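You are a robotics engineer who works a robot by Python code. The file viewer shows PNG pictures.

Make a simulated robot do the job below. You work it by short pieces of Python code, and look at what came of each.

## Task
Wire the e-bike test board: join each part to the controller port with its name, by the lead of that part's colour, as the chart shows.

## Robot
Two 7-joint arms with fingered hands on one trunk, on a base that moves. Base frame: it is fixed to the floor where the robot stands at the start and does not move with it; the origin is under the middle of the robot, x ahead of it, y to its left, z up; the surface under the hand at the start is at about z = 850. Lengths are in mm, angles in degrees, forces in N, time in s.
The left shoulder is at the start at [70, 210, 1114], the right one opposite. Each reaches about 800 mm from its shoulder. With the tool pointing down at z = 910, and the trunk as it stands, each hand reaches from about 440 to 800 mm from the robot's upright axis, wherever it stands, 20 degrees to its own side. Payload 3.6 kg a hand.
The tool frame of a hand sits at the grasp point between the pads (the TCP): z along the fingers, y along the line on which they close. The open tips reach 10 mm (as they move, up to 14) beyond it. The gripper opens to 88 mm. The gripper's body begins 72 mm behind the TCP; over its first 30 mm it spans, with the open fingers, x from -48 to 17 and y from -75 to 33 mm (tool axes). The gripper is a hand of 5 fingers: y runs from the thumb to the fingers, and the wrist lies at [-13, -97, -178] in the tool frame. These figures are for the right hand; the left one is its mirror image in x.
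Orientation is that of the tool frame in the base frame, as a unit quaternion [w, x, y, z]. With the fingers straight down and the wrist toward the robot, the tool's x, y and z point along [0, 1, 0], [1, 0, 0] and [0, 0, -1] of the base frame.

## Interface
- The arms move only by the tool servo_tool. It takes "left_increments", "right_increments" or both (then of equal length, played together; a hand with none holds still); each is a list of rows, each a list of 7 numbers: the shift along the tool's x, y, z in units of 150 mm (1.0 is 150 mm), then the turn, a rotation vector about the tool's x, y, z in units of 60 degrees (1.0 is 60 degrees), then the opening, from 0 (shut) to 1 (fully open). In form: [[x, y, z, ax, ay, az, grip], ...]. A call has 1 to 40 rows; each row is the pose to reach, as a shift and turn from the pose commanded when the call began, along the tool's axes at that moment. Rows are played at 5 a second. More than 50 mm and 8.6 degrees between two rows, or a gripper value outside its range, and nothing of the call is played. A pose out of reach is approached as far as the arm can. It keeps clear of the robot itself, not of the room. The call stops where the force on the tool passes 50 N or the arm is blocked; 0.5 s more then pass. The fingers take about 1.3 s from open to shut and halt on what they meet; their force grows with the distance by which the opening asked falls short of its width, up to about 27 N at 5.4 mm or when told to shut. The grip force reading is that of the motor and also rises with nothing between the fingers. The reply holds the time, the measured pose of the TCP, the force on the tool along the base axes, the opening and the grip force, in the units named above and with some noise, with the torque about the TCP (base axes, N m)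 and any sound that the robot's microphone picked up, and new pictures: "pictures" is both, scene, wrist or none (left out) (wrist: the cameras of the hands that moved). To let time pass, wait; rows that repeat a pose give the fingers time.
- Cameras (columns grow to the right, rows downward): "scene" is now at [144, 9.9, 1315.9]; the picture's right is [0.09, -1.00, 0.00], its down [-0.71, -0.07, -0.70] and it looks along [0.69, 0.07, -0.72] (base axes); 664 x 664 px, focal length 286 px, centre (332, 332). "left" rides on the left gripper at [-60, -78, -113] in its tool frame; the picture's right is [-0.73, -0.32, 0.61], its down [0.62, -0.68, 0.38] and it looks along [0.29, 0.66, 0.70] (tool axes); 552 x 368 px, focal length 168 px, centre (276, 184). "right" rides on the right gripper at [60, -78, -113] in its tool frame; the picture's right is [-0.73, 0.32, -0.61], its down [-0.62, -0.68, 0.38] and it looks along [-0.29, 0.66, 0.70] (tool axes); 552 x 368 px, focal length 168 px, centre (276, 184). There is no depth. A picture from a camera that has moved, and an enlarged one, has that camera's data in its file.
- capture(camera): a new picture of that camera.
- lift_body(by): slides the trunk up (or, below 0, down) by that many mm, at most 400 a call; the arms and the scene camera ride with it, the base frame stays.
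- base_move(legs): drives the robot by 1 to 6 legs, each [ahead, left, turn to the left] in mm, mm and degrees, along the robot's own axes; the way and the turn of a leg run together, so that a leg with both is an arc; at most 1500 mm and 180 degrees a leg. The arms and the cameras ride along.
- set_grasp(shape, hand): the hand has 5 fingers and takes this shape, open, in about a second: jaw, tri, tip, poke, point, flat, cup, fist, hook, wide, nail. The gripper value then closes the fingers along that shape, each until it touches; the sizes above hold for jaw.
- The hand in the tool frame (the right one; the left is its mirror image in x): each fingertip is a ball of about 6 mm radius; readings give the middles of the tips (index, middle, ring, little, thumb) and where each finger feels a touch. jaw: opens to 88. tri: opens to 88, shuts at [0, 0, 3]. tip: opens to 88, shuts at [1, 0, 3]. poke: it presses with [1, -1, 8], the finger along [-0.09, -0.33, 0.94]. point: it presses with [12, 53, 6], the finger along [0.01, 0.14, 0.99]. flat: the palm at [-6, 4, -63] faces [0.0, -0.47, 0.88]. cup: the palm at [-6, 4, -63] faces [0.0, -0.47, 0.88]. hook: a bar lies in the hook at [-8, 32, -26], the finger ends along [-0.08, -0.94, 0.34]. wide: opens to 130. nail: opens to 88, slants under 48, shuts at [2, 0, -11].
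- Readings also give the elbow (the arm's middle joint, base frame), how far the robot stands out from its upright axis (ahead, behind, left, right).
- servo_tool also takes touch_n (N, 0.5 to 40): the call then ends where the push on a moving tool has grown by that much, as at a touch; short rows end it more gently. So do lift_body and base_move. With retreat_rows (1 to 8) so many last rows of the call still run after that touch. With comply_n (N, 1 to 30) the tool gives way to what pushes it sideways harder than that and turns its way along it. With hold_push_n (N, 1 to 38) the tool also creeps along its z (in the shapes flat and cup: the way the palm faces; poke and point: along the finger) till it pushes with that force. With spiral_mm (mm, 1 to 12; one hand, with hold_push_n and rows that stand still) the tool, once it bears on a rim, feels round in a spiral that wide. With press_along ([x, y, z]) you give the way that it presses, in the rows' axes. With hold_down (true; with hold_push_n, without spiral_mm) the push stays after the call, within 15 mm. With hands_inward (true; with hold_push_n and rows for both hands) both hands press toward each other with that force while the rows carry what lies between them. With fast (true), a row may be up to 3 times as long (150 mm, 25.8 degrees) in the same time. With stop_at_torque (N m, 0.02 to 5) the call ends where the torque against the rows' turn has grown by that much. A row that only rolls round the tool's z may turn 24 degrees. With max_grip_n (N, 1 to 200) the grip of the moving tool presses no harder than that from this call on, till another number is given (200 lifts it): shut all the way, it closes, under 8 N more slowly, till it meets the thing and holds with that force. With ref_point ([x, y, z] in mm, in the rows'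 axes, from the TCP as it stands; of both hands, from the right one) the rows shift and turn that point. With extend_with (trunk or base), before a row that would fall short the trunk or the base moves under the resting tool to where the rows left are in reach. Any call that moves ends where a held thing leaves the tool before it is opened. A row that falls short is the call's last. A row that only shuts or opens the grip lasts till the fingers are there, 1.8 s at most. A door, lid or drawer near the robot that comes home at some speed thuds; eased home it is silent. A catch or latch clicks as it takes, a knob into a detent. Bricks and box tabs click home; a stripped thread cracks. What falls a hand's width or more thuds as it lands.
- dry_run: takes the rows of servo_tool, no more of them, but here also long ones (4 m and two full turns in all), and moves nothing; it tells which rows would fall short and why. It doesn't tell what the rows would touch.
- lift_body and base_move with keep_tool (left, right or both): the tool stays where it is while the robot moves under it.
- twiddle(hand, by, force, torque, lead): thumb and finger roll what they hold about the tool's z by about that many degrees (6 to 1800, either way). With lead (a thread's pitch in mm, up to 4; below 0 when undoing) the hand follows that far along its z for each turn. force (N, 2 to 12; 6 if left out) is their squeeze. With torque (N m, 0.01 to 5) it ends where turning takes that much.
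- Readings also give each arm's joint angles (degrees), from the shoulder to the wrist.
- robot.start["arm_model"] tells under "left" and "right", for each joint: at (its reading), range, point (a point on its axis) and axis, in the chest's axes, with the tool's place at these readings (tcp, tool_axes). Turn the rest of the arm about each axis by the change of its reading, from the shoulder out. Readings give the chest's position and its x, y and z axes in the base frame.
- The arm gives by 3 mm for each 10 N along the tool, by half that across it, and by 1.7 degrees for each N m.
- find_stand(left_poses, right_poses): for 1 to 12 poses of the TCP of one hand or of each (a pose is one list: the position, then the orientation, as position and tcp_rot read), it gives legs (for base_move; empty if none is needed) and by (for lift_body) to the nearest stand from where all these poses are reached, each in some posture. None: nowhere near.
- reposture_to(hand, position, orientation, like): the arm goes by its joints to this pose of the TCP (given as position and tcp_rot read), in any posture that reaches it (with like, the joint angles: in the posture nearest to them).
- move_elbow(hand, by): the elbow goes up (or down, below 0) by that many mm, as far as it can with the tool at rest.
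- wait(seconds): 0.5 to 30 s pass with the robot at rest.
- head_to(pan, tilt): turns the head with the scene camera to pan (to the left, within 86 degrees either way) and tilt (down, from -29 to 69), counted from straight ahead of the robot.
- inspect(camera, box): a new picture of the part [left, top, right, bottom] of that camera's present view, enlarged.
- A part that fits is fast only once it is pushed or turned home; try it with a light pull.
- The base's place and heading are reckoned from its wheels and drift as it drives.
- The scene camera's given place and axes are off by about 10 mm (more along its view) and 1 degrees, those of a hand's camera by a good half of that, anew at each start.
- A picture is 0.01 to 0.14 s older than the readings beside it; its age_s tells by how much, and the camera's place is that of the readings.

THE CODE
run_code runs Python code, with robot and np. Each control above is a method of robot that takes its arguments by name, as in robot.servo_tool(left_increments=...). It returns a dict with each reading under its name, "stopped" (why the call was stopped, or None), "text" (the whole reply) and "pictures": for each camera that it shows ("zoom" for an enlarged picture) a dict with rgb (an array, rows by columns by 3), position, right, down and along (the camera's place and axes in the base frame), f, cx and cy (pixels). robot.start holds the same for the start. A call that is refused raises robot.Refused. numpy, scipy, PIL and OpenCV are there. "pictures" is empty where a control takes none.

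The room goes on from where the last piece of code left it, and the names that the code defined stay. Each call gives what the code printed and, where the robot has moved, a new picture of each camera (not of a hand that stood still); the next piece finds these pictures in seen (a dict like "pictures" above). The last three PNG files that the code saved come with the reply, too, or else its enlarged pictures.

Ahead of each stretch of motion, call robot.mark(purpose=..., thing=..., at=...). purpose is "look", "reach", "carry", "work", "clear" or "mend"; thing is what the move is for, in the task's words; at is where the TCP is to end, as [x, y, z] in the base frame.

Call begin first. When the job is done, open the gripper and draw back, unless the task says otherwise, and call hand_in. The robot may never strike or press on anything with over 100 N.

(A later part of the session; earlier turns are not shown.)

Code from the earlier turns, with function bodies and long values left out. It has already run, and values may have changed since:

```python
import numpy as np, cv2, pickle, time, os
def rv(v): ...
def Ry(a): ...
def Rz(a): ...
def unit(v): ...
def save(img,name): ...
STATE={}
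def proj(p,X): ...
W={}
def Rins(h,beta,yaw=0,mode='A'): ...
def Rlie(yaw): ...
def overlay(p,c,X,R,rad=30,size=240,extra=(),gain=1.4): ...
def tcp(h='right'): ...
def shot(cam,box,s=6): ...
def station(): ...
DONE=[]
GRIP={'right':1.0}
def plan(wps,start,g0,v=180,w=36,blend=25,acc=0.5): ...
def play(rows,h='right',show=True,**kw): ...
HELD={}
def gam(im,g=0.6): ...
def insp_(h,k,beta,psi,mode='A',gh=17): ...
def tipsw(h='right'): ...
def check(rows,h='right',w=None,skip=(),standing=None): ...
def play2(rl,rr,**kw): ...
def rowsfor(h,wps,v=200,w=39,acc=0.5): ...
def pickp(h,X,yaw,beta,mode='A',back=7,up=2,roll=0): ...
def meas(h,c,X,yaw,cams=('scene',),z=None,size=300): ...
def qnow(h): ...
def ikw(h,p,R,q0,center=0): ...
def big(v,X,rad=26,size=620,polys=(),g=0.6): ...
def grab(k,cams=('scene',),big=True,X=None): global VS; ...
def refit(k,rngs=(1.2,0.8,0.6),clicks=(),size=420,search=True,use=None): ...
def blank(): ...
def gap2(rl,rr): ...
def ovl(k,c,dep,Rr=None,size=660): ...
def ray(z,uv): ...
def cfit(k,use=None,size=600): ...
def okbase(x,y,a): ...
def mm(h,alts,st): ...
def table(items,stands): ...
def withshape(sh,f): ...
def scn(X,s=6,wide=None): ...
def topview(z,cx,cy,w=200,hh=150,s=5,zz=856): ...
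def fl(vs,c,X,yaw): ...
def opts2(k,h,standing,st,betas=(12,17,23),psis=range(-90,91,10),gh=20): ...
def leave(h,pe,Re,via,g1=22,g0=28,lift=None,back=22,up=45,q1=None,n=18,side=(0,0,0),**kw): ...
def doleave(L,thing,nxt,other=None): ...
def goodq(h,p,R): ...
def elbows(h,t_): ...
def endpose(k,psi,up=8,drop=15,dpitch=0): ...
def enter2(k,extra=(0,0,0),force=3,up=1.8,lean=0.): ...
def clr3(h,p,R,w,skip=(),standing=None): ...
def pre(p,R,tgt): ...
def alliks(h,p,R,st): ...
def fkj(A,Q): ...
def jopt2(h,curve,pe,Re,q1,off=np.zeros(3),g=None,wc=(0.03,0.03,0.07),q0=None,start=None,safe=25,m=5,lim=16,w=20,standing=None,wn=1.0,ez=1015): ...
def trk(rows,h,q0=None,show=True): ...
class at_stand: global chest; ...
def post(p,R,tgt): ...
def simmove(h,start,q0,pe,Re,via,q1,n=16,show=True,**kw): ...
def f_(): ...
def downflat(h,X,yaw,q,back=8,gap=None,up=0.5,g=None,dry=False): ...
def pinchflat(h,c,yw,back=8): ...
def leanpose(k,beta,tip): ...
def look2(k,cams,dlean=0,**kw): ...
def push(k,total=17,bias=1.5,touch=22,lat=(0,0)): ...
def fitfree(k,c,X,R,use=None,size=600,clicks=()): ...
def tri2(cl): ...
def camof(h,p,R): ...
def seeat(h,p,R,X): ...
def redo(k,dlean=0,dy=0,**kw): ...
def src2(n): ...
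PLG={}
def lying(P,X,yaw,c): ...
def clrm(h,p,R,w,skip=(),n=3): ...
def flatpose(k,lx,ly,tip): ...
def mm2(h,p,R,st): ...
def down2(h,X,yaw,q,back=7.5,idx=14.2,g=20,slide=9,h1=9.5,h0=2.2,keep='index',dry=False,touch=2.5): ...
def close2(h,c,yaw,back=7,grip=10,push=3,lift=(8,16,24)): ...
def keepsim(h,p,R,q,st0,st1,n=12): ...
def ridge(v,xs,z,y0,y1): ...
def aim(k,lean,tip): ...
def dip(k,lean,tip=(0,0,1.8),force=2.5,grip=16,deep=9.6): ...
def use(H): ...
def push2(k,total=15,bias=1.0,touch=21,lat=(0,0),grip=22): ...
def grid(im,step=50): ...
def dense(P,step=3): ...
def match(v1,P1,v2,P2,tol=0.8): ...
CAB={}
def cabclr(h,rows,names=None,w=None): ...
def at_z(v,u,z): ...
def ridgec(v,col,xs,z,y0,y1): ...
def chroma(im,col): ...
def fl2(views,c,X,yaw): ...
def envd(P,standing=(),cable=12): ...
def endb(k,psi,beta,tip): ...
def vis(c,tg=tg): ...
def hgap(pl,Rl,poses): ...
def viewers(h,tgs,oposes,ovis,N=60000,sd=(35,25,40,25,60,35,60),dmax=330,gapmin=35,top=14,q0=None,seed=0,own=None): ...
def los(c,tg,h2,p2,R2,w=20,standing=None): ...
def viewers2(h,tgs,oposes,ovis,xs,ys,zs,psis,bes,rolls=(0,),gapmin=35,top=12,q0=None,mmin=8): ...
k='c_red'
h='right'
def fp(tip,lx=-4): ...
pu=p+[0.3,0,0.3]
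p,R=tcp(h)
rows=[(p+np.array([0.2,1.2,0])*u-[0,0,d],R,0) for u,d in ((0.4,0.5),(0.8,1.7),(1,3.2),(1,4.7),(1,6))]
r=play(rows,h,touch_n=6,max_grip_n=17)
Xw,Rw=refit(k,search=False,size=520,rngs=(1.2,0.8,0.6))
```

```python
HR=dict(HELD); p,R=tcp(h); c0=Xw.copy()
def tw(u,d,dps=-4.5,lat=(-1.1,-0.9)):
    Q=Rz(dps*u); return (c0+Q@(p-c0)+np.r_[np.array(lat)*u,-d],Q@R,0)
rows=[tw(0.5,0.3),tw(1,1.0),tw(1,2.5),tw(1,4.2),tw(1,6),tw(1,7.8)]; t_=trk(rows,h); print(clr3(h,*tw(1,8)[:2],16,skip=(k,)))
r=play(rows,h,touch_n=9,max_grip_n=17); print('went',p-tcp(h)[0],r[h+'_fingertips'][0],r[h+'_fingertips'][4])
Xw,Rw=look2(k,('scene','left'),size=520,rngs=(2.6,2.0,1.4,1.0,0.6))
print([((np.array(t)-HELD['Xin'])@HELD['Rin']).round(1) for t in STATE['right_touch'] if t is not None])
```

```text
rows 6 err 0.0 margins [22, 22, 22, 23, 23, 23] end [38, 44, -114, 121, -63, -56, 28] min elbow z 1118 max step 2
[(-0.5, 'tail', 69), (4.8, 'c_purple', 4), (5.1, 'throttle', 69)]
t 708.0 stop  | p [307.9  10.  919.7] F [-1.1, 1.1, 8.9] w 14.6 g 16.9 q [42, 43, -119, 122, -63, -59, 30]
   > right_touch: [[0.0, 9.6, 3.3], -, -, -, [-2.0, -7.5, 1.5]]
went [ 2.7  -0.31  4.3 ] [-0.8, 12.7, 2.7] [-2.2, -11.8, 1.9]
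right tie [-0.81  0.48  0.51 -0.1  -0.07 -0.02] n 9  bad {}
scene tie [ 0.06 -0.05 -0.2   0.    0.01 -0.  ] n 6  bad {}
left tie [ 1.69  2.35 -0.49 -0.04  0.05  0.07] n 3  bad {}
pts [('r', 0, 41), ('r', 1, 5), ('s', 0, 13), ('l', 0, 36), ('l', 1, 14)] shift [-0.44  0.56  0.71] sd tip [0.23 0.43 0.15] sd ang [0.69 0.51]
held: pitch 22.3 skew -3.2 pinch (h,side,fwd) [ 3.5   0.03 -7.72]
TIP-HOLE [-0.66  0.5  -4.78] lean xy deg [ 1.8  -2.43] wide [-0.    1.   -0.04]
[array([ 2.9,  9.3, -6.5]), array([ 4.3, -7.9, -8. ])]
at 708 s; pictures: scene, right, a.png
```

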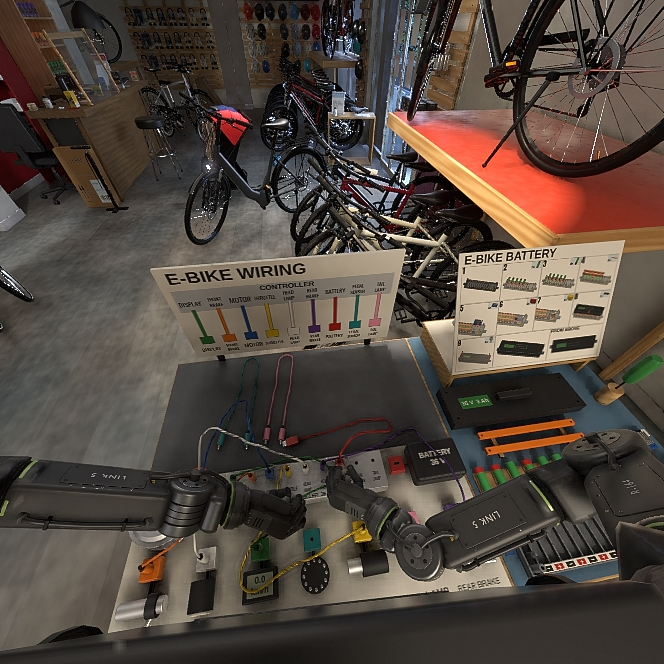

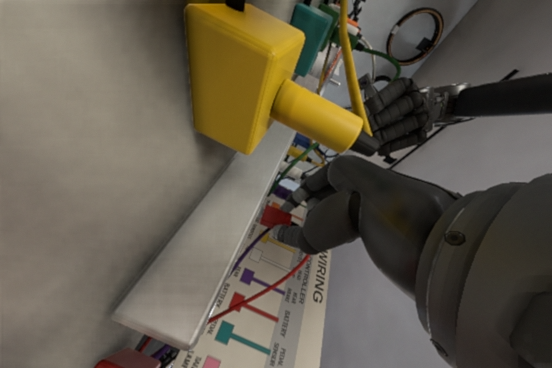

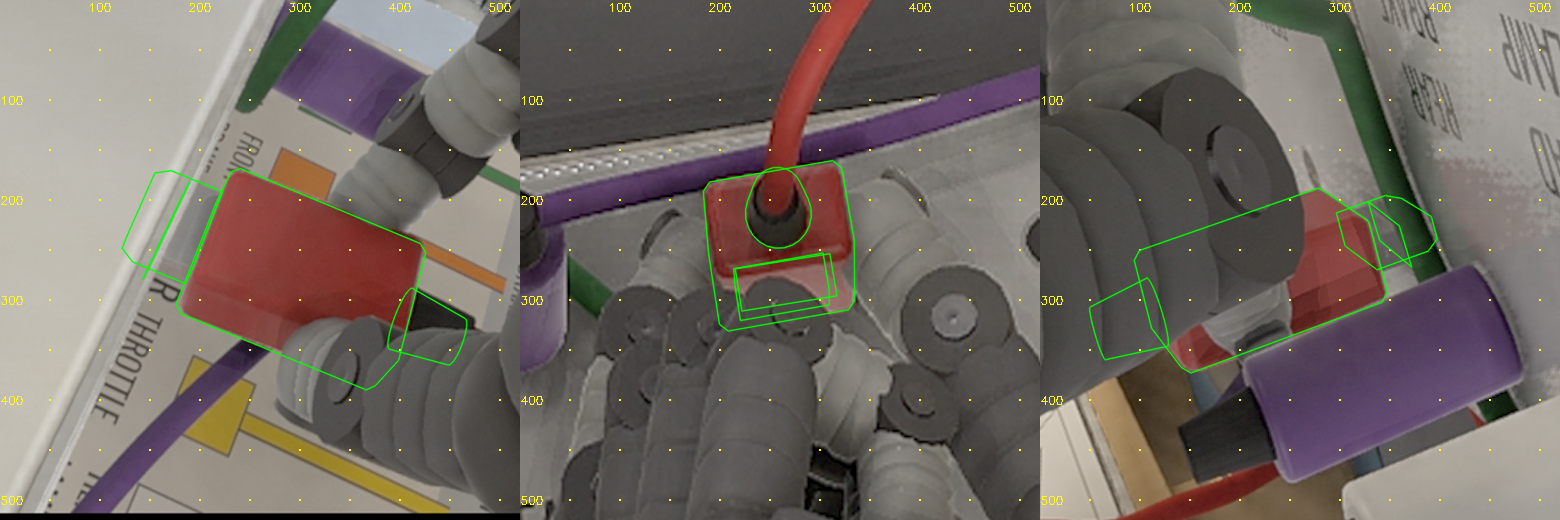

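```python
HR=dict(HELD); print(STATE['right_force'],STATE['right_moment'],clr3(h,*tcp(h),16,skip=(k,)))
p,R=tcp(h); c0=tipsw(h).mean(0)
def tw(u,d,db=5,lat=(0.9,-1.3)):
    Q=Ry(db*u); return (c0+Q@(p-c0)+np.r_[np.array(lat)*u,-d],Q@R,0)
rows=[tw(0.5,1.5),tw(1,2.5),tw(1,5),tw(1,7.5),tw(1,10),tw(1,12.5),tw(1,14)]; t_=trk(rows,h); print(clr3(h,*tw(1,9)[:2],16,skip=(k,)))
if np.linalg.norm(STATE['right_moment'])<0.3:
    r=play(rows,h,touch_n=13,max_grip_n=19); print('went',p-tcp(h)[0],r[h+'_fingertips'][0],r[h+'_fingertips'][4])
    grab(k,('scene','left')); ovl(k,'red',9.2,size=520)
```

```text
[-1.1, 1.1, 8.9] [0.04, 0.0, 0.02] [(2.3, 'tail', 69), (5.5, 'c_purple', 4), (5.9, 'throttle', 69)]
rows 7 err 0.0 margins [22, 21, 22, 22, 23, 23, 24] end [39, 44, -113, 120, -58, -53, 29] min elbow z 1123 max step 3
[(5.5, 'tail', 69), (5.7, 'c_purple', 4), (7.0, 'ctrl', 13)]
t 709.9 stop  | p [307.7   8.5 910.1] F [-1.8, -0.6, 19.5] w 14.1 g 18.9 q [42, 43, -118, 121, -58, -56, 31]
   > right_touch: [[-0.6, 10.3, 2.9], -, -, -, [-5.8, -7.9, 0.5]]
   > heard: snap
went [0.21 1.5  9.6 ] [-0.8, 12.7, 2.7] [-6.7, -11.1, 1.3]
right tie [ 0.7   0.82  0.66 -0.07 -0.06 -0.02] n 8  bad {}
scene tie [ 0.07 -0.04 -0.2   0.   -0.    0.  ] n 6  bad {}
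left tie [ 1.82  2.36 -0.91  0.01  0.01  0.04] n 2  bad {}
at 710 s; pictures: scene, right, a.png
```

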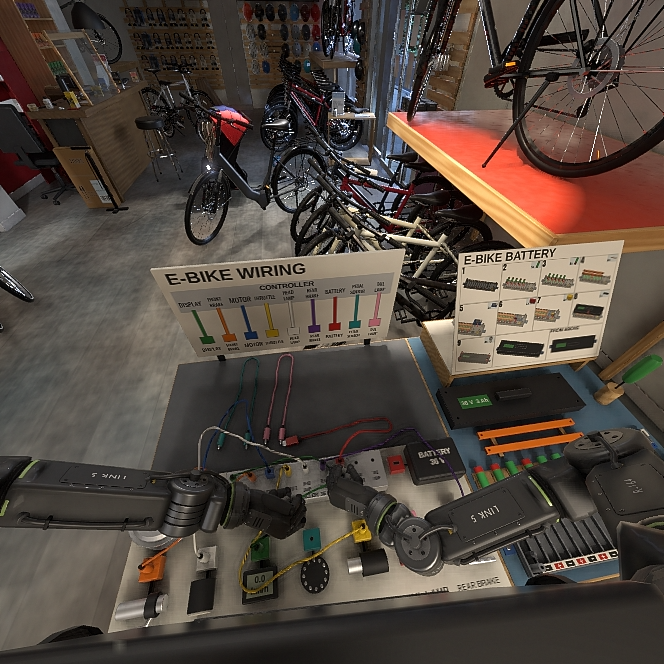

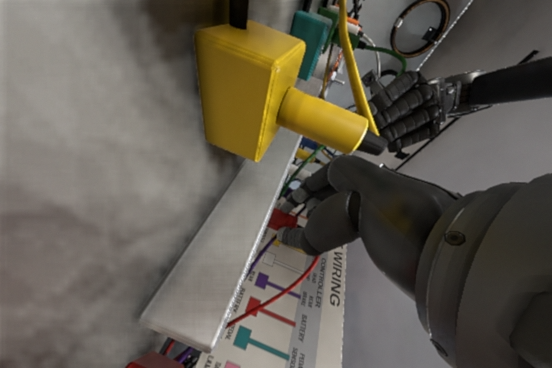

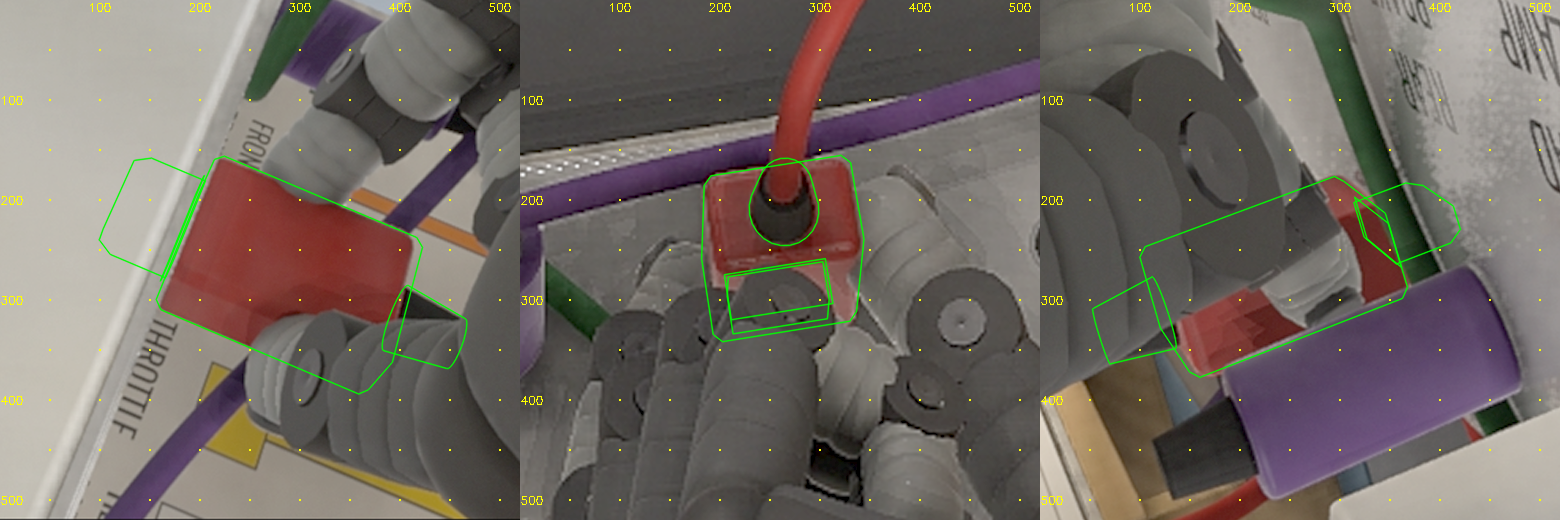

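```python
DONE.append('c_red'); PLG.pop(('red',1))
CAB['purple']=np.array([[316,45,932],[319,38,930],[322,19,922],[323,-5,914],[325,-29,908],[329,-61,901],[338,-94,890],[365,-137,863],[378,-164,864],[376,-180,876],[348,-181,901],[314,-181,924],[283,-189,941],[256,-196,948],[225,-201,944],[203,-203,930],[197,-204,918.]])
z=scn(np.array([415,110,856.]),s=6); X0=at_z(z,proj(z,np.array([408,105,855.])),855)
X,yw=fl([z],'red',np.array([406,106,855.]),-75); X,yw=fl([z],'red',X,yw); print(X,yw); PLG[('red',0)]=(X,yw)
for kk in (('pink',0),('pink',1)):
    PLG[kk]=fl([z],'pink',*PLG[kk]); print(kk,PLG[kk])
save(np.hstack([overlay(z,kk[0],PLG[kk][0],Rlie(PLG[kk][1]),size=400,rad=40) for kk in (('red',0),('pink',1),('pink',0))]),'a')
for hh in ('right','left'):
    for be in (31,35):
        p_,R_=pickp(hh,X,yw,be,back=8,up=2); print(hh,be,alliks(hh,p_,R_,station())[:3],withshape('tip',lambda:(clr3(hh,p_,R_,23),clrm(hh,p_,R_,23,skip=(('red',0),)))))
```

```text
scene tie [ 0.04 -0.02 -0.1   0.   -0.   -0.  ] n 4  bad {}
[398.87 109.77 855.07] -80.69005423975547
('pink', 0) (array([425.5 , 169.32, 855.91]), np.float64(-7.743555008572984))
('pink', 1) (array([418.63, 133.34, 855.94]), np.float64(-9.598114577973304))
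right 31 [(45, [51, 27, -102, 97, 5, -36, 108], 1129), (45, [47, 28, -96, 97, 7, -36, 102], 1117), (44, [43, 28, -91, 97, 8, -37, 95], 1105)] ([(1.0, 'table', 0), (3.4, 'c_red', 67), (13.4, 'c_purple', 67)], [(15.3, 'pink1', 'body', 0), (19.3, 'pink1', 'collar', 2), (23.3, 'pink1', 'cable', 3)])
right 35 [(48, [46, 29, -96, 96, 5, -31, 105], 1116), (48, [42, 29, -91, 96, 8, -31, 98], 1105), (48, [38, 29, -85, 96, 10, -32, 91], 1093)] ([(0.9, 'c_red', 67), (1.1, 'table', 0), (15.8, 'c_purple', 67)], [(15.3, 'pink1', 'body', 0), (19.6, 'pink1', 'collar', 2), (23.6, 'pink1', 'cable', 3)])
left 31 [] ([(-11.7, 'table', 0), (14.3, 'board', 6), (25.7, 'ctrl', 8)], [(11.6, 'pink1', 'body', 16), (14.6, 'pink1', 'collar', 16), (17.4, 'pink1', 'cable', 17)])
left 35 [] ([(-11.3, 'table', 0), (14.3, 'board', 6), (25.9, 'ctrl', 8)], [(11.2, 'pink1', 'body', 15), (14.4, 'pink1', 'collar', 16), (17.4, 'pink1', 'cable', 17)])
at 710 s; pictures: a.png
```

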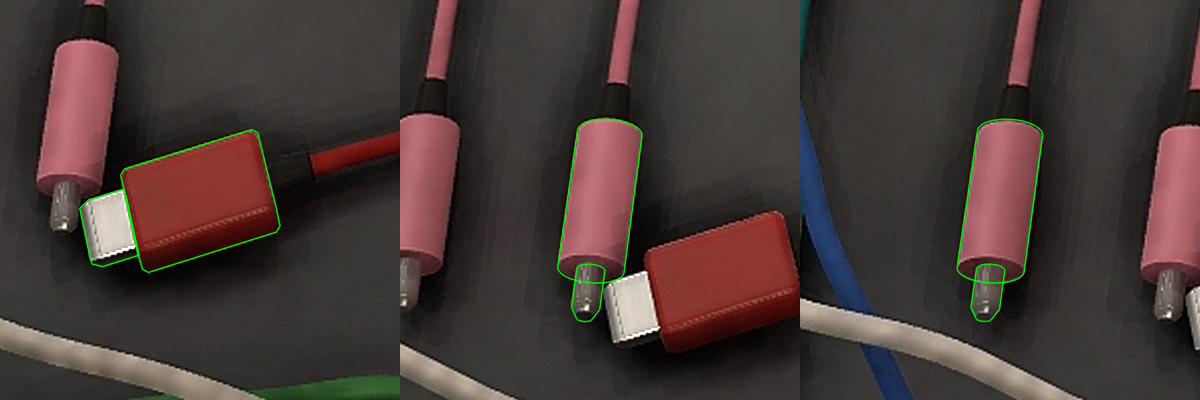

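```python
X0_,y0_=PLG[('red',0)]
pk0=pickp('right',X0_,y0_,36,back=8,up=16); ip=insp_('right','p_red',30,0,gh=34); ipl=insp_('right','p_red',30,0,gh=20)
print(clr3('right',*ip,16,skip=('p_red',)),clr3('right',*ipl,16,skip=('p_red',)),camof('right',*ipl)[0])
mid0=(np.array([380,20,975.]),Rz(-40)@Rins('right',85,0)); mid1=(np.array([330,-80,975.]),Rz(-10)@Rins('right',50,0)); now=tcp('right'); up_=(now[0]+[-20,0,50],now[1])
gsave=CAB.pop('green')
VW=viewers2('left',[W['p_red']+[0,0,3]],[pk0,ip,mid0,mid1,up_],[ip],(130,170,210,250),(-20,15,50,85,120),(965,995),(-70,-55,-40,-25),(5,20,35),rolls=(-15,0,15),top=20,gapmin=25)
CAB['green']=gsave; blank()
```

```text
[(11.9, 'p_purple', 69), (16.1, 'batt', 15), (21.0, 'rbrake', 69)] [(3.4, 'batt', 16), (7.0, 'rbrake', 69), (8.6, 'ctrl', 4)] [ 175.02 -192.02  910.38]
224
0 274 (130, -20, 965, -70, 5, 0) [163.0, 117.0, 915.0] bear 121 el 5 [24.0] gap 32 clr 22 m 24 [26, 42, -99, 120, -28, 15, -41]
1 275 (130, -20, 965, -70, 5, 15) [173.0, 121.0, 937.0] bear 119 el 10 [23.0] gap 26 clr 34 m 19 [36, 41, -111, 125, -32, 0, -45]
2 297 (130, -20, 965, -55, 5, 0) [126.0, 121.0, 915.0] bear 127 el 5 [17.0] gap 36 clr 23 m 22 [2, 42, -82, 122, -37, 8, -44]
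3 300 (130, -20, 965, -55, 5, 15) [135.0, 127.0, 937.0] bear 125 el 9 [23.0] gap 35 clr 44 m 17 [16, 42, -99, 127, -43, -11, -45]
4 308 (130, -20, 965, -55, 20, -15) [115.0, 124.0, 928.0] bear 128 el 7 [14.0] gap 26 clr 36 m 19 [16, 43, -93, 125, -20, 3, -32]
5 308 (130, 15, 995, -70, 5, 0) [163.0, 152.0, 945.0] bear 117 el 10 [22.0] gap 33 clr 22 m 16 [28, 51, -100, 128, -28, 16, -40]
6 312 (130, 15, 995, -70, 5, 15) [173.0, 156.0, 967.0] bear 115 el 14 [20.0] gap 33 clr 34 m 11 [40, 49, -113, 133, -32, 0, -45]
7 315 (170, 15, 965, -55, 20, -15) [155.0, 159.0, 928.0] bear 118 el 7 [24.0] gap 25 clr 24 m 19 [21, 50, -92, 125, -15, 11, -32]
8 317 (130, 15, 965, -70, 20, 0) [160.0, 161.0, 947.0] bear 117 el 10 [22.0] gap 41 clr 25 m 14 [47, 45, -119, 130, -20, 1, -33]
9 320 (130, -20, 965, -40, 5, 15) [96.0, 123.0, 937.0] bear 131 el 8 [7.0] gap 30 clr 53 m 17 [1, 39, -92, 127, -62, -23, -34]
10 321 (130, 15, 965, -70, 20, 15) [162.0, 161.0, 968.0] bear 117 el 14 [20.0] gap 38 clr 41 m 8 [49, 42, -123, 136, -11, -16, -52]
11 324 (130, 15, 995, -70, 20, 0) [160.0, 161.0, 977.0] bear 117 el 16 [20.0] gap 32 clr 48 m 8 [52, 45, -121, 136, -16, -3, -34]
12 325 (170, 15, 965, -40, 5, 15) [136.0, 158.0, 937.0] bear 121 el 8 [23.0] gap 30 clr 44 m 15 [0, 47, -83, 129, -62, -14, -30]
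13 327 (130, 15, 995, -55, 5, -15) [114.0, 147.0, 927.0] bear 126 el 6 [20.0] gap 47 clr 32 m 19 [-4, 49, -75, 125, -19, 21, -49]
14 327 (170, 15, 965, -40, 20, -15) [118.0, 151.0, 928.0] bear 125 el 7 [23.0] gap 29 clr 35 m 17 [-8, 47, -70, 127, -27, 4, -32]
15 327 (170, 15, 965, -25, 5, 0) [96.0, 135.0, 915.0] bear 129 el 4 [11.0] gap 28 clr 35 m 21 [-45, 23, -39, 123, -61, 16, -42]
16 329 (130, 15, 965, -55, 5, 15) [135.0, 162.0, 937.0] bear 121 el 8 [23.0] gap 50 clr 44 m 15 [9, 50, -92, 129, -47, -4, -44]
17 329 (170, 50, 995, -70, 5, 15) [213.0, 191.0, 967.0] bear 106 el 14 [20.0] gap 34 clr 36 m 12 [41, 57, -107, 132, -33, 12, -42]
18 330 (130, 15, 995, -55, 5, 0) [126.0, 156.0, 945.0] bear 123 el 10 [23.0] gap 44 clr 50 m 13 [1, 51, -81, 131, -35, 8, -44]
19 332 (170, 15, 965, -40, 20, 0) [123.0, 156.0, 947.0] bear 123 el 10 [23.0] gap 26 clr 55 m 11 [8, 48, -88, 133, -38, -17, -27]
at 710 s; pictures: a.png
```

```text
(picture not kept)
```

```python
gsave=CAB.pop('green')
VW=viewers2('left',[W['p_red']+[0,0,3]],[pk0,ip,mid0,mid1,up_],[ip],(110,140,170,200),(-20,5,30,55),(995,1020,1045),(-70,-55,-40),(-10,5,20),rolls=(0,15,30),top=200,gapmin=22,mmin=9) if False else None
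import io,contextlib
buf=io.StringIO()
with contextlib.redirect_stdout(buf): VW=viewers2('left',[W['p_red']+[0,0,3]],[pk0,ip,mid0,mid1,up_],[ip],(110,140,170,200),(-20,5,30,55),(995,1020,1045),(-70,-55,-40),(-10,5,20),rolls=(0,15,30),top=400,gapmin=22,mmin=9)
CAB['green']=gsave; LN=buf.getvalue().split('\n')[1:]
def hid(c,tg):
    for up in range(0,20):
        t=tg+[0,0,up]; d=unit(c-t); Q=t+d*np.arange(8,200,2)[:,None]
        if envd(Q,())['ctrl'].min()>0: return up
    return 20
for ln,(p_,R_) in zip(LN,VW):
    u=hid(camof('left',p_,R_)[0],W['p_red'])
    if u<=3: print(u,ln)
blank()
```

```text
.0, 167.0, 970.0] bear 115 el 14 [20.0] gap 34 clr 34 m 11 [33, 55, -102, 133, -26, 16, -39]
3 33 323 (200, 55, 1045, -55, -10, 0) [206.0, 182.0, 966.0] bear 108 el 14 [20.0] gap 34 clr 26 m 15 [3, 57, -68, 129, -15, 28, -61]
2 34 324 (140, 5, 1020, -40, -10, 15) [124.0, 143.0, 964.0] bear 124 el 13 [22.0] gap 25 clr 69 m 13 [-31, 39, -55, 131, -68, 12, -47]
2 35 324 (170, 30, 1045, -40, -10, 0) [143.0, 155.0, 966.0] bear 120 el 14 [21.0] gap 26 clr 53 m 12 [-31, 42, -47, 132, -40, 21, -55]
0 36 324 (170, 55, 1045, -70, -10, 15) [225.0, 183.0, 989.0] bear 104 el 18 [18.0] gap 47 clr 55 m 12 [28, 61, -90, 132, -29, 28, -54]
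0 37 325 (110, -20, 995, -40, -10, 30) [101.0, 127.0, 966.0] bear 130 el 14 [13.0] gap 34 clr 76 m 15 [5, 40, -100, 129, -70, -26, -49]
2 38 325 (140, 30, 1045, -55, -10, 0) [146.0, 157.0, 966.0] bear 120 el 14 [21.0] gap 49 clr 48 m 12 [-9, 53, -68, 132, -28, 23, -60]
2 40 326 (140, 30, 1020, -55, -10, 15) [161.0, 168.0, 964.0] bear 117 el 13 [21.0] gap 46 clr 36 m 12 [-6, 53, -71, 132, -43, 16, -57]
0 41 326 (170, 55, 1020, -70, -10, 30) [236.0, 186.0, 991.0] bear 102 el 18 [18.0] gap 39 clr 64 m 12 [33, 60, -97, 132, -42, 20, -54]
3 42 326 (200, 55, 1020, -70, 5, 0) [233.0, 192.0, 970.0] bear 103 el 14 [20.0] gap 29 clr 46 m 16 [40, 59, -99, 128, -20, 26, -37]
3 43 327 (140, 55, 995, -70, -10, 30) [206.0, 186.0, 966.0] bear 108 el 13 [20.0] gap 53 clr 31 m 14 [25, 59, -95, 130, -43, 19, -60]
3 44 327 (200, 55, 995, -70, 5, 15) [243.0, 196.0, 967.0] bear 101 el 14 [20.0] gap 27 clr 52 m 15 [43, 58, -105, 129, -30, 17, -41]
2 45 328 (140, 5, 995, -40, -10, 30) [131.0, 152.0, 966.0] bear 123 el 13 [22.0] gap 36 clr 64 m 13 [6, 46, -95, 131, -72, -21, -43]
3 46 328 (140, 30, 995, -55, -10, 30) [170.0, 174.0, 966.0] bear 115 el 13 [21.0] gap 45 clr 34 m 12 [5, 54, -84, 132, -59, 4, -51]
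2 48 329 (170, 30, 1020, -55, 5, 0) [166.0, 171.0, 970.0] bear 115 el 14 [20.0] gap 24 clr 38 m 9 [11, 56, -82, 135, -28, 8, -42]
3 50 330 (170, 30, 995, -55, 5, 15) [175.0, 177.0, 967.0] bear 113 el 14 [21.0] gap 24 clr 34 m 9 [21, 55, -95, 135, -39, -4, -42]
3 51 330 (170, 30, 1020, -40, -10, 15) [154.0, 168.0, 964.0] bear 117 el 13 [21.0] gap 28 clr 42 m 12 [-31, 42, -47, 132, -64, 16, -44]
0 52 330 (200, 55, 1045, -70, -10, 30) [266.0, 186.0, 1016.0] bear 97 el 22 [15.0] gap 32 clr 76 m 10 [42, 61, -99, 134, -37, 21, -51]
3 56 332 (200, 55, 995, -55, -10, 30) [230.0, 199.0, 966.0] bear 103 el 13 [20.0] gap 29 clr 44 m 15 [8, 58, -75, 129, -46, 13, -56]
3 57 332 (200, 55, 1045, -40, -10, 0) [173.0, 180.0, 966.0] bear 114 el 13 [21.0] gap 30 clr 32 m 12 [-27, 47, -45, 132, -30, 23, -58]
3 59 333 (170, 55, 1045, -55, -10, 0) [176.0, 182.0, 966.0] bear 113 el 13 [21.0] gap 49 clr 30 m 13 [-4, 58, -67, 131, -18, 27, -63]
0 60 334 (140, 55, 1020, -70, -10, 30) [206.0, 186.0, 991.0] bear 108 el 18 [18.0] gap 57 clr 54 m 9 [30, 61, -99, 135, -46, 16, -55]
3 61 334 (170, 30, 995, -40, -10, 30) [161.0, 177.0, 966.0] bear 116 el 13 [21.0] gap 28 clr 41 m 12 [3, 52, -86, 132, -78, -13, -33]
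3 62 334 (170, 55, 995, -70, 5, 15) [213.0, 196.0, 967.0] bear 106 el 13 [20.0] gap 38 clr 38 m 12 [40, 58, -107, 132, -33, 13, -42]
3 63 334 (170, 55, 1020, -70, 5, 0) [203.0, 192.0, 970.0] bear 108 el 14 [20.0] gap 38 clr 36 m 13 [36, 60, -100, 131, -22, 23, -40]
1 64 334 (200, 55, 995, -70, 5, 30) [247.0, 197.0, 991.0] bear 100 el 18 [18.0] gap 27 clr 72 m 10 [57, 56, -120, 134, -34, 1, -46]
0 65 334 (200, 55, 1020, -70, 5, 15) [243.0, 196.0, 992.0] bear 101 el 18 [18.0] gap 29 clr 70 m 11 [49, 59, -108, 133, -30, 15, -38]
0 66 334 (200, 55, 1045, -70, 5, 0) [233.0, 192.0, 995.0] bear 103 el 18 [18.0] gap 38 clr 66 m 12 [44, 61, -101, 132, -19, 24, -35]
1 70 335 (200, 55, 1045, -55, -10, 15) [221.0, 193.0, 989.0] bear 105 el 17 [18.0] gap 32 clr 56 m 10 [6, 60, -71, 134, -30, 19, -56]
3 74 337 (110, 55, 995, -70, -10, 30) [176.0, 186.0, 966.0] bear 113 el 13 [21.0] gap 73 clr 33 m 12 [21, 59, -97, 132, -47, 16, -61]
3 76 337 (170, 55, 1020, -55, -10, 15) [191.0, 193.0, 964.0] bear 110 el 13 [21.0] gap 43 clr 30 m 13 [-3, 58, -68, 131, -32, 21, -62]
2 77 337 (200, 55, 995, -70, 20, 0) [230.0, 201.0, 977.0] bear 103 el 15 [19.0] gap 26 clr 55 m 14 [59, 55, -118, 130, -22, 14, -21]
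1 78 339 (140, 5, 995, -40, 5, 15) [106.0, 148.0, 967.0] bear 126 el 13 [20.0] gap 33 clr 77 m 9 [5, 45, -95, 135, -58, -25, -37]
1 79 339 (200, 55, 1020, -55, -10, 30) [230.0, 199.0, 991.0] bear 103 el 17 [18.0] gap 24 clr 64 m 10 [14, 61, -80, 134, -46, 9, -52]
1 80 340 (110, 5, 1045, -40, -10, 0) [83.0, 130.0, 966.0] bear 132 el 13 [8.0] gap 28 clr 81 m 13 [-41, 36, -50, 131, -49, 23, -60]
2 82 340 (140, 30, 1045, -40, -10, 0) [113.0, 155.0, 966.0] bear 125 el 13 [22.0] gap 40 clr 71 m 12 [-37, 41, -47, 132, -42, 23, -60]
3 85 340 (200, 55, 1020, -55, 5, 0) [196.0, 196.0, 970.0] bear 109 el 14 [20.0] gap 27 clr 37 m 11 [14, 60, -80, 133, -20, 14, -45]
3 86 341 (110, 30, 1020, -55, -10, 15) [131.0, 168.0, 964.0] bear 121 el 13 [22.0] gap 65 clr 59 m 11 [-13, 53, -69, 133, -47, 16, -58]
2 88 342 (110, 5, 1020, -40, -10, 15) [94.0, 143.0, 964.0] bear 129 el 13 [15.0] gap 36 clr 75 m 13 [-5, 47, -90, 131, -109, -16, -2]
3 89 342 (110, 30, 995, -55, -10, 30) [140.0, 174.0, 966.0] bear 119 el 13 [21.0] gap 69 clr 54 m 11 [-1, 54, -84, 133, -65, 3, -52]
3 91 343 (140, 55, 995, -70, 5, 15) [183.0, 196.0, 967.0] bear 111 el 13 [21.0] gap 53 clr 37 m 10 [37, 59, -108, 134, -36, 10, -44]
2 93 344 (110, 5, 995, -40, -10, 30) [101.0, 152.0, 966.0] bear 127 el 13 [19.0] gap 52 clr 76 m 13 [1, 45, -97, 131, -77, -23, -43]
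2 94 344 (140, 30, 1020, -40, -10, 15) [124.0, 168.0, 964.0] bear 122 el 12 [22.0] gap 44 clr 67 m 11 [-37, 42, -47, 133, -62, 17, -52]
3 96 344 (140, 55, 1020, -70, 5, 0) [173.0, 192.0, 970.0] bear 113 el 13 [21.0] gap 54 clr 40 m 10 [31, 60, -101, 134, -25, 20, -41]
0 97 344 (200, 55, 1020, -70, 20, 0) [230.0, 201.0, 1002.0] bear 103 el 19 [17.0] gap 29 clr 76 m 9 [65, 55, -121, 135, -21, 12, -19]
2 98 345 (170, 55, 995, -70, 20, 0) [200.0, 201.0, 977.0] bear 108 el 15 [20.0] gap 38 clr 48 m 10 [57, 55, -120, 134, -24, 10, -24]
3 100 345 (170, 55, 1045, -40, -10, 0) [143.0, 180.0, 966.0] bear 118 el 13 [21.0] gap 49 clr 53 m 11 [-34, 47, -44, 133, -32, 24, -62]
0 102 346 (110, -20, 995, -40, 5, 30) [79.0, 127.0, 991.0] bear 133 el 17 [10.0] gap 31 clr 92 m 9 [8, 35, -105, 135, -49, -46, -60]
3 103 346 (140, 55, 1045, -55, -10, 0) [146.0, 182.0, 966.0] bear 118 el 13 [21.0] gap 67 clr 49 m 12 [-11, 58, -66, 132, -21, 27, -65]
3 105 348 (140, 30, 995, -40, -10, 30) [131.0, 177.0, 966.0] bear 120 el 13 [22.0] gap 53 clr 63 m 12 [0, 51, -90, 132, -83, -17, -33]
3 108 351 (140, 55, 995, -55, -10, 30) [170.0, 199.0, 966.0] bear 113 el 12 [21.0] gap 62 clr 42 m 11 [-6, 58, -72, 133, -55, 11, -57]
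1 118 357 (110, 5, 995, -40, 5, 15) [76.0, 148.0, 967.0] bear 130 el 12 [11.0] gap 46 clr 88 m 10 [0, 45, -96, 134, -64, -26, -36]
2 122 358 (110, 30, 1045, -40, -10, 0) [83.0, 155.0, 966.0] bear 129 el 12 [14.0] gap 50 clr 81 m 12 [-43, 41, -47, 132, -41, 25, -66]
3 124 360 (140, 55, 1045, -40, -10, 0) [113.0, 180.0, 966.0] bear 123 el 12 [22.0] gap 62 clr 71 m 11 [-40, 46, -44, 133, -33, 26, -66]
2 125 361 (110, 30, 1020, -40, -10, 15) [94.0, 168.0, 964.0] bear 126 el 12 [20.0] gap 57 clr 75 m 12 [-42, 42, -48, 132, -56, 17, -63]
3 127 362 (110, 55, 1020, -55, -10, 15) [131.0, 193.0, 964.0] bear 119 el 12 [22.0] gap 84 clr 62 m 11 [-17, 58, -65, 133, -40, 20, -66]
3 128 363 (110, 55, 995, -55, -10, 30) [140.0, 199.0, 966.0] bear 117 el 12 [22.0] gap 84 clr 60 m 11 [-15, 58, -68, 133, -61, 11, -57]
3 129 364 (110, 30, 995, -40, -10, 30) [101.0, 177.0, 966.0] bear 124 el 12 [23.0] gap 71 clr 76 m 12 [-2, 51, -93, 132, -88, -20, -33]
3 131 369 (140, 55, 995, -40, -10, 30) [131.0, 202.0, 966.0] bear 118 el 12 [22.0] gap 67 clr 59 m 11 [-4, 57, -85, 133, -100, -14, -17]
3 138 377 (110, 55, 1045, -40, -10, 0) [83.0, 180.0, 966.0] bear 126 el 12 [19.0] gap 73 clr 81 m 11 [-44, 46, -46, 133, -31, 27, -74]
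at 710 s; pictures: a.png
```

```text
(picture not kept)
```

```python
pv=np.array([200,58,1012.]); Rv=Rins('left',16,-69); qv,e,m=ikw('left',pv,Rv,qnow('left'),center=8); print(qv.round(),e,m,seeat('left',pv,Rv,W['p_red']),hid(camof('left',pv,Rv)[0],W['p_red']))
pl,Rl=tcp('left'); WL=[(pl+[-8,4,26],Rl,22,90),(pl+[-35,-10,62],Rz(-8)@Rl@np.eye(3),24),(pv,Rv,24)]
rl=plan(WL,(pl,Rl),22/88,130,30,acc=0.4); t_=trk(rl,'left'); check(rl,'left'); cabclr('left',rl,['white','yellow','blue'])
CAB['red']=np.array([[315,9,930],[317,7,946],[328,-3,960],[345,-20,955],[370,-50,925],[395,-90,880],[405,-115,855],[435,-110,852],[452,-50,852],[430,30,852],[402,90,855.]])
h='right'; pe,Re=pickp(h,X0_,y0_,36,back=8,up=18); q1=goodq(h,pe,Re)
L=leave(h,pe,Re,[[320,10,1010],[385,75,990],[398,100,935]],g1=24,g0=23,q1=q1,n=18,back=14,up=55); cabclr(h,L['rows']); gap2(rl,L['rows']); blank()
```

```text
[  55.   58. -113.  132.  -22.   16.  -25.] 1.9989487070448333e-06 11.74431322095461 (array([228., 203., 985.]), array([403., 245.])) 1
rows 9 err 0.0 margins [18, 15, 11, 8, 7, 9, 10, 11, 12] end [59, 57, -117, 132, -14, 15, -33] min elbow z 1207 max step 6
rows 9 clear [(30.5, 'c_yellow', 17, 0), (61.5, 'p_green', 69, 8), (76.0, 'p_white', 69, 5)] | dry: every row is in reach 
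cables [(1.7, 'white', 'row', 1, 'sph', 69, [237.0, 270.0, 968.0]), (19.5, 'yellow', 'row', 0, 'sph', 17, [303.0, 132.0, 932.0]), (39.0, 'blue', 'row', 0, 'sph', 17, [316.0, 154.0, 935.0])]
goal q 46 [43, 30, -91, 98, 9, -32, 98] [42, 30, -90, 98, 9, -32, 97]
   [331.  26. 984.] z [ 0.9  0.  -0.4] [43, 45, -111, 129, -62, -57, 45]
   [352.  41. 994.] z [ 0.8  0.1 -0.6] [43, 44, -105, 128, -55, -56, 61]
   [371.  64. 982.] z [ 0.6  0.2 -0.8] [43, 39, -99, 125, -39, -54, 72]
   [389.  86. 953.] z [ 0.4  0.3 -0.9] [43, 35, -94, 118, -22, -51, 81]
   [400.  98. 916.] z [ 0.1  0.4 -0.9] [43, 32, -91, 109, -6, -43, 90]
   [401. 100. 875.] z [-0.1  0.6 -0.8] [42, 30, -89, 98, 10, -32, 96]
rows 21 clear [(2.4, 'c_red', 0, 0), (25.7, 'p_yellow', 69, 5), (33.8, 'ctrl', 17, 16)] | dry: every row is in reach 
track: max err 0.0 min margin 12 end q [ 38.  30. -84.  98.  12. -33.  90.] max step 8.0
[22, 18, 13, 12, 14, 15, 16, 16, 16, 17, 18, 20, 22, 25, 28, 31, 35, 38, 42, 45, 46]
cables [(-15.8, 'red', 'row', 20, 'sph', 67, [336.0, -11.0, 958.0]), (4.0, 'green', 'row', 0, 'sph', 7, [279.0, 41.0, 908.0]), (9.7, 'purple', 'row', 0, 'sph', 13, [323.0, -7.0, 914.0]), (21.3, 'yellow', 'row', 0, 'sph', 66, [197.0, -9.0, 919.0]), (33.0, 'white', 'row', 14, 'sph', 21, [319.0, 92.0, 955.0]), (76.9, 'blue', 'row', 15, 'sph', 4, [389.0, 184.0, 954.0])]
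hands gap 9
at 710 s; pictures: scene, a.png
```

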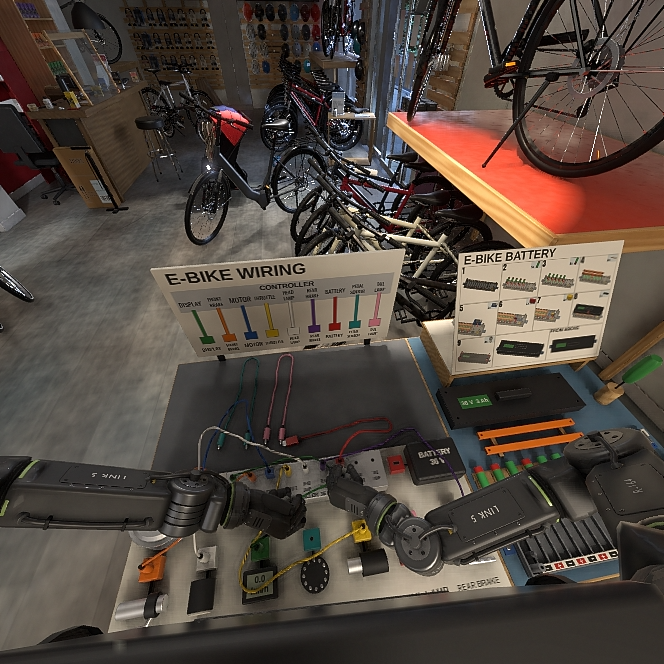

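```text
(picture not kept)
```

```python
pv=np.array([180,66,1008.]); Rv=Rins('left',14,-70); WL=[(pl+[-8,4,24],Rl,22,90),(pl+[-42,-6,55],Rz(-9)@Ry(0)@Rl,24),(pv,Rv,24)]
rl=plan(WL,(pl,Rl),22/88,150,32,acc=0.4); t_=trk(rl,'left'); cabclr('left',rl,['white','yellow','blue']); print(hid(camof('left',pv,Rv)[0],W['p_red']))
rr=L['rows']; print([round(hgap(*rl[min(i,len(rl)-1)][:2],[rr[i][:2]])) for i in range(len(rr))])
blank()
```

```text
rows 9 err 0.0 margins [18, 15, 11, 8, 8, 9, 10, 11, 11] end [54, 59, -116, 133, -15, 17, -37] min elbow z 1199 max step 7
cables [(1.5, 'white', 'row', 1, 'sph', 69, [237.0, 270.0, 968.0]), (19.3, 'yellow', 'row', 0, 'sph', 17, [303.0, 132.0, 932.0]), (38.9, 'blue', 'row', 0, 'sph', 17, [316.0, 154.0, 935.0])]
3
[35, 35, 37, 43, 49, 56, 65, 74, 62, 50, 38, 30, 27, 26, 32, 42, 53, 66, 79, 88, 92]
at 710 s; pictures: a.png
```

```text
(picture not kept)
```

```python
h='right'; robot.mark(purpose='clear',thing='red plug at the controller, and the green lead',at=[float(x) for x in L['p2']])
r=play2([(pl,Rl,0.12),(pl,Rl,22/88)],[(L['p0'],L['R'],0.12),(L['p0'],L['R'],23/88)],max_grip_n=200)
rl=rowsfor('left',WL,v=150,w=32,acc=0.4); rr=rowsfor(h,L['WP'],v=220,acc=0.4)
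robot.mark(purpose='reach',thing='red plug (second end)',at=[float(x) for x in L['pe']-[0,0,16]])
r=play2(rl,rr)
X,yw,q=meas(h,'red',X0_,y0_,size=420)
```

```text
t 711.6 stop  | p [257.5  92.5 928.7] F [0.5, -0.6, 1.2] w 23.4 g 0.1 q [64, 54, -124, 126, -6, 0, -20]
t 711.6 stop  | p [310.8   7.2 908.6] F [-0.2, 0.2, 0.0] w 23.2 g 0.0 q [43, 44, -118, 122, -57, -56, 30]
t 717.0 stop  | p [ 178.5   65.9 1006.7] F [-0.3, 0.0, 1.4] w 23.4 g 0.1 q [54, 59, -117, 134, -15, 16, -38]
t 717.0 stop  | p [400.   99.8 874.5] F [-1.1, 0.1, 0.6] w 23.8 g 0.0 q [41, 30, -89, 100, 9, -33, 97]
right tie [ 0.92 -0.55 -0.17 -0.1   0.02  0.03] n 16  bad {}
scene tie [ 0.06 -0.04 -0.2   0.    0.    0.01] n 7  bad {}
plug [398.77 109.75 855.29] yaw -80.6 shift [ 0.09 -0.14  0.07] tips(up,side,fwd) [[17.6, 20.2, -10.0], [18.0, -15.5, -10.5]]
at 717 s; pictures: scene, right, left, a.png
```

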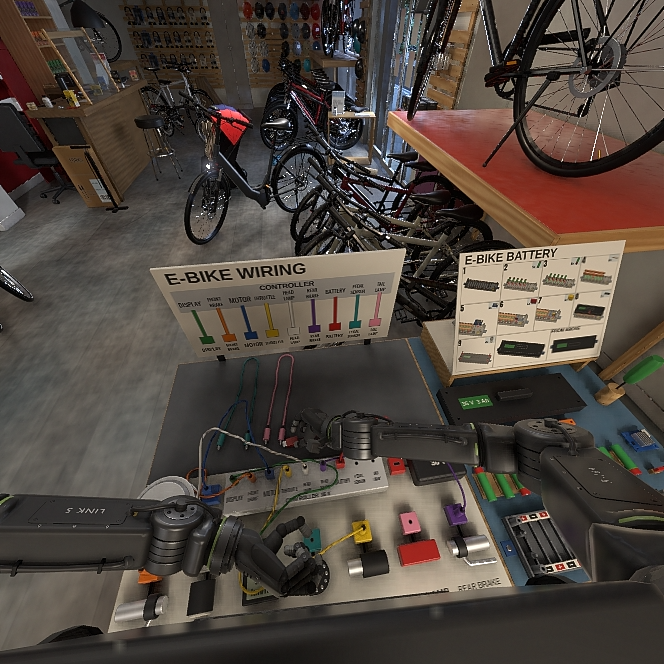

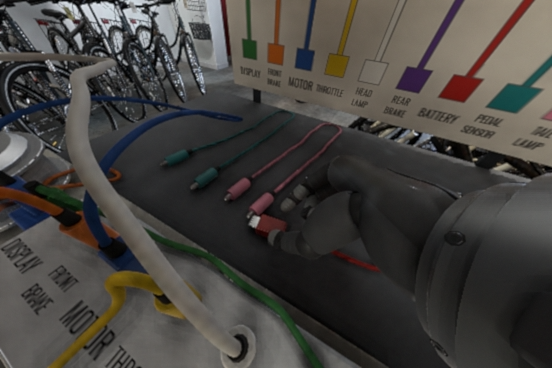

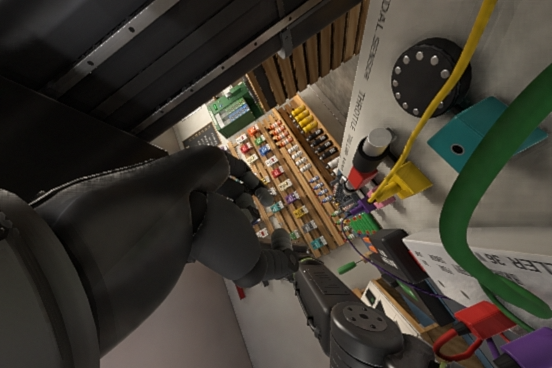

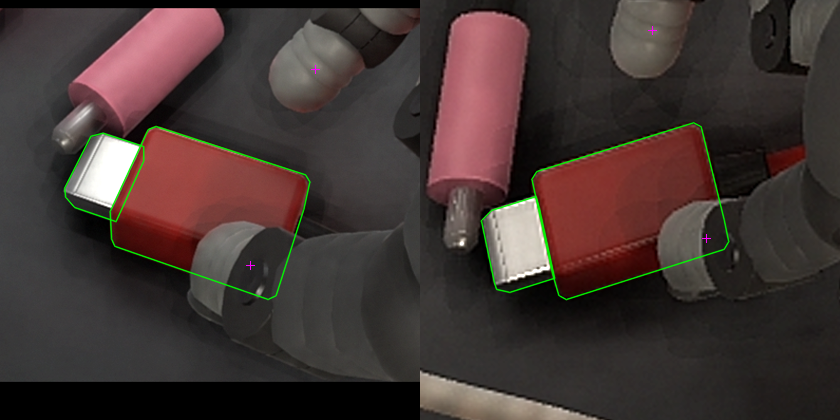

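```python
r=downflat(h,X,yw,q,back=8.0,gap=None,up=0.5)
X,yw,q=meas(h,'red',X,yw,size=420)
zl=shot('left',[340,240,552,368],4); save(gam(zl['rgb']),'b')
```

```text
turn [ 0.1  -0.58 -0.81] lat [-2.66  1.86  0.  ]
rows 5 err 0.0 margins [44, 45, 46, 47, 47] end [38, 29, -88, 97, 5, -32, 98] min elbow z 1092 max step 0
t 718.8 stop stopped in row 5 (right hand): the force on the tool changed by as much as  | p [398.4 101.2 860.5] F [-0.7, -0.3, 0.5] w 24.7 g 0.1 q [38, 29, -87, 98, 5, -32, 98]
   > the right wrist leant on something, up to 5 N
   went down 14.0 of 17.3
right tie [ 1.05 -0.37  0.01 -0.04 -0.01  0.03] n 15  bad {}
scene tie [ 0.02 -0.01 -0.12  0.    0.    0.  ] n 4  bad {}
plug [398.6  109.66 855.53] yaw -81.0 shift [ 0.09 -0.12  0.1 ] tips(up,side,fwd) [[3.6, 18.7, -7.9], [3.3, -17.9, -7.4]]
at 719 s; pictures: scene, right, a.png, b.png
```

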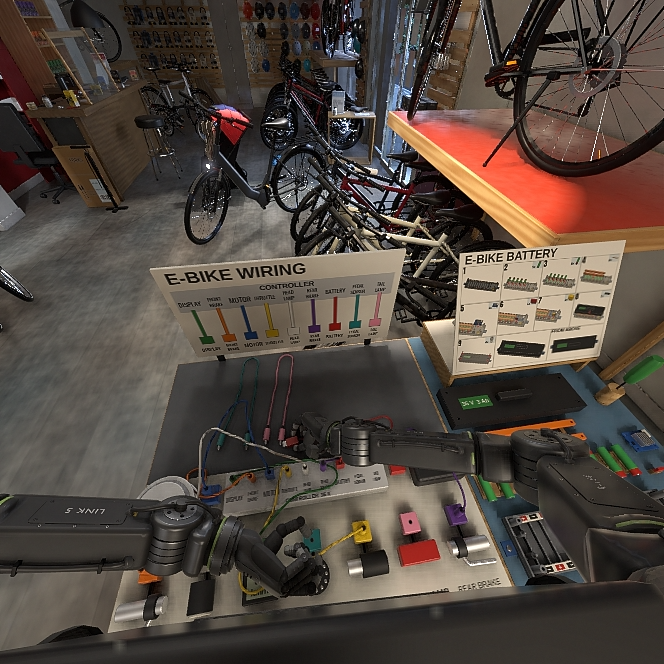

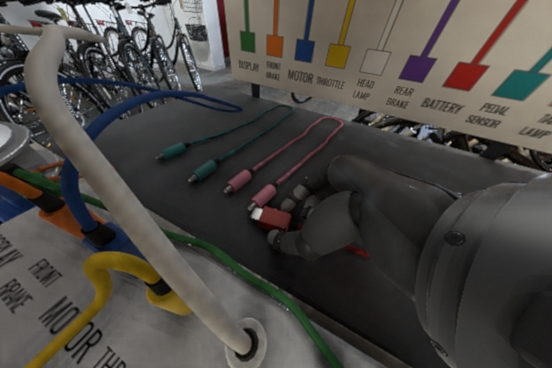

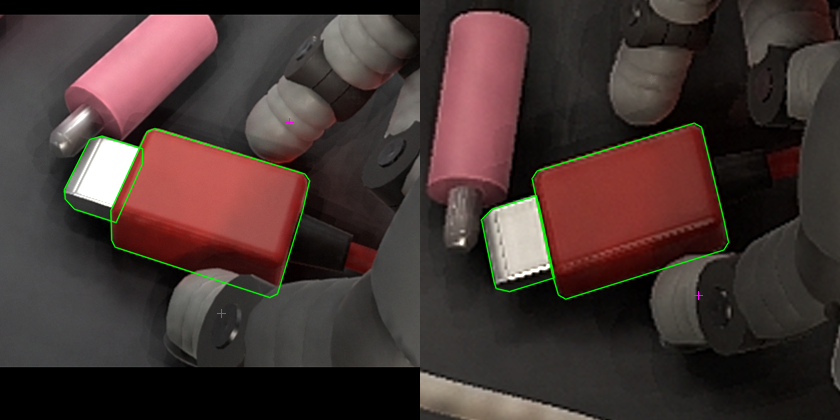

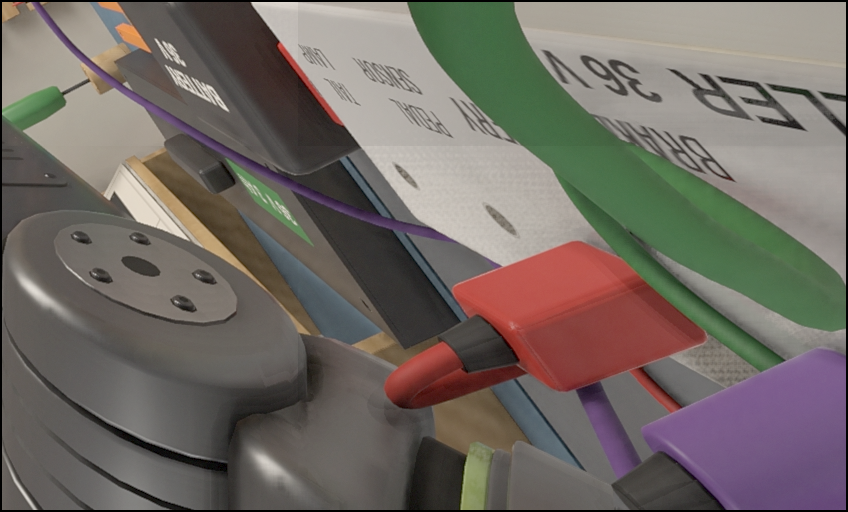

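```python
p,R=tcp(h); c0=tipsw(h).mean(0); ax=Rlie(yw)[:,1]; Q=rv(ax*np.radians(4))
if (Q@R)[2,2]>R[2,2]: Q=Q.T
print('beta',np.degrees(np.arccos(-R[2,2])),np.degrees(np.arccos(-(Q@R)[2,2])))
p2=c0+Q@(p-c0)+Rlie(yw)@[0,-0.4,-0.4]; G=GRIP[h]
r=play([(p2-[0,0,0.5],Q@R,G),(p2-[0,0,1.6],Q@R,G),(p2-[0,0,2.2],Q@R,G)],h); print(r['text'][:0],r.get('right_touch'))
r=pinchflat(h,'red',yw,back=8)
HELD['X0'],HELD['R0']=HELD['Xin'].copy(),HELD['Rin'].copy(); grab(None,('scene',)); Xw,Rw=refit(None,search=False,size=520,rngs=(2.0,1.4,1.0,0.6))
print([((np.array(t)-HELD['Xin'])@HELD['Rin']).round(1) for t in STATE['right_touch'] if t is not None])
```

```text
beta 36.14966551459471 32.150918961090895
t 720.1 stop  | p [397.4 101.5 860.7] F [-0.6, -1.5, 4.9] w 23.3 g 0.0 q [39, 28, -88, 99, 6, -38, 96]
   > right_touch: [-, -, -, -, [-3.3, -19.9, 9.9]]
 [None, None, None, None, [-3.3, -19.9, 9.9]]
t 721.8 stop  | p [397.4 102.  860.8] F [0.2, 1.1, 2.3] w 11.4 g 4.0 q [39, 28, -88, 99, 5, -38, 96]
   > right_touch: [[0.2, 9.4, 4.2], -, -, -, [0.3, -10.1, 4.3]]
[[-0.4, 12.4, 3.8], [-7.1, -2.2, -47.0], [-21.5, -5.0, -51.8], [-30.1, -5.6, -57.4], [1.0, -13.8, 3.3]]
t 723.1 stop  | p [396.9 103.  881.7] F [0.5, 0.0, -0.9] w 11.9 g 5.2 q [41, 30, -88, 103, 8, -41, 95]
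   > right_touch: [[-0.6, 7.4, 2.3], -, -, -, [0.6, -9.4, 2.4]]
[[-0.7, 12.2, 2.8], [-7.0, -2.3, -48.2], [-21.5, -4.8, -53.5], [-30.8, -6.0, -57.7], [1.0, -13.8, 3.3]]
right tie [-0.21 -0.65 -0.07 -0.09  0.05  0.08] n 19  bad {}
scene tie [ 0.04 -0.02 -0.13 -0.    0.    0.01] n 5  bad {}
pts [('r', 0, 39), ('r', 1, 33), ('s', 0, 31), ('s', 1, 23)] shift [-0.12 -0.14  0.16] sd tip [0.59 0.19 1.35] sd ang [0.95 2.01]
held: pitch 34.4 skew 0.6 pinch (h,side,fwd) [ 2.94 -0.2  -7.88]
[array([ 3.1,  8. , -8.8]), array([ 3.8, -8.8, -8. ])]
at 723 s; pictures: scene, right, a.png
```

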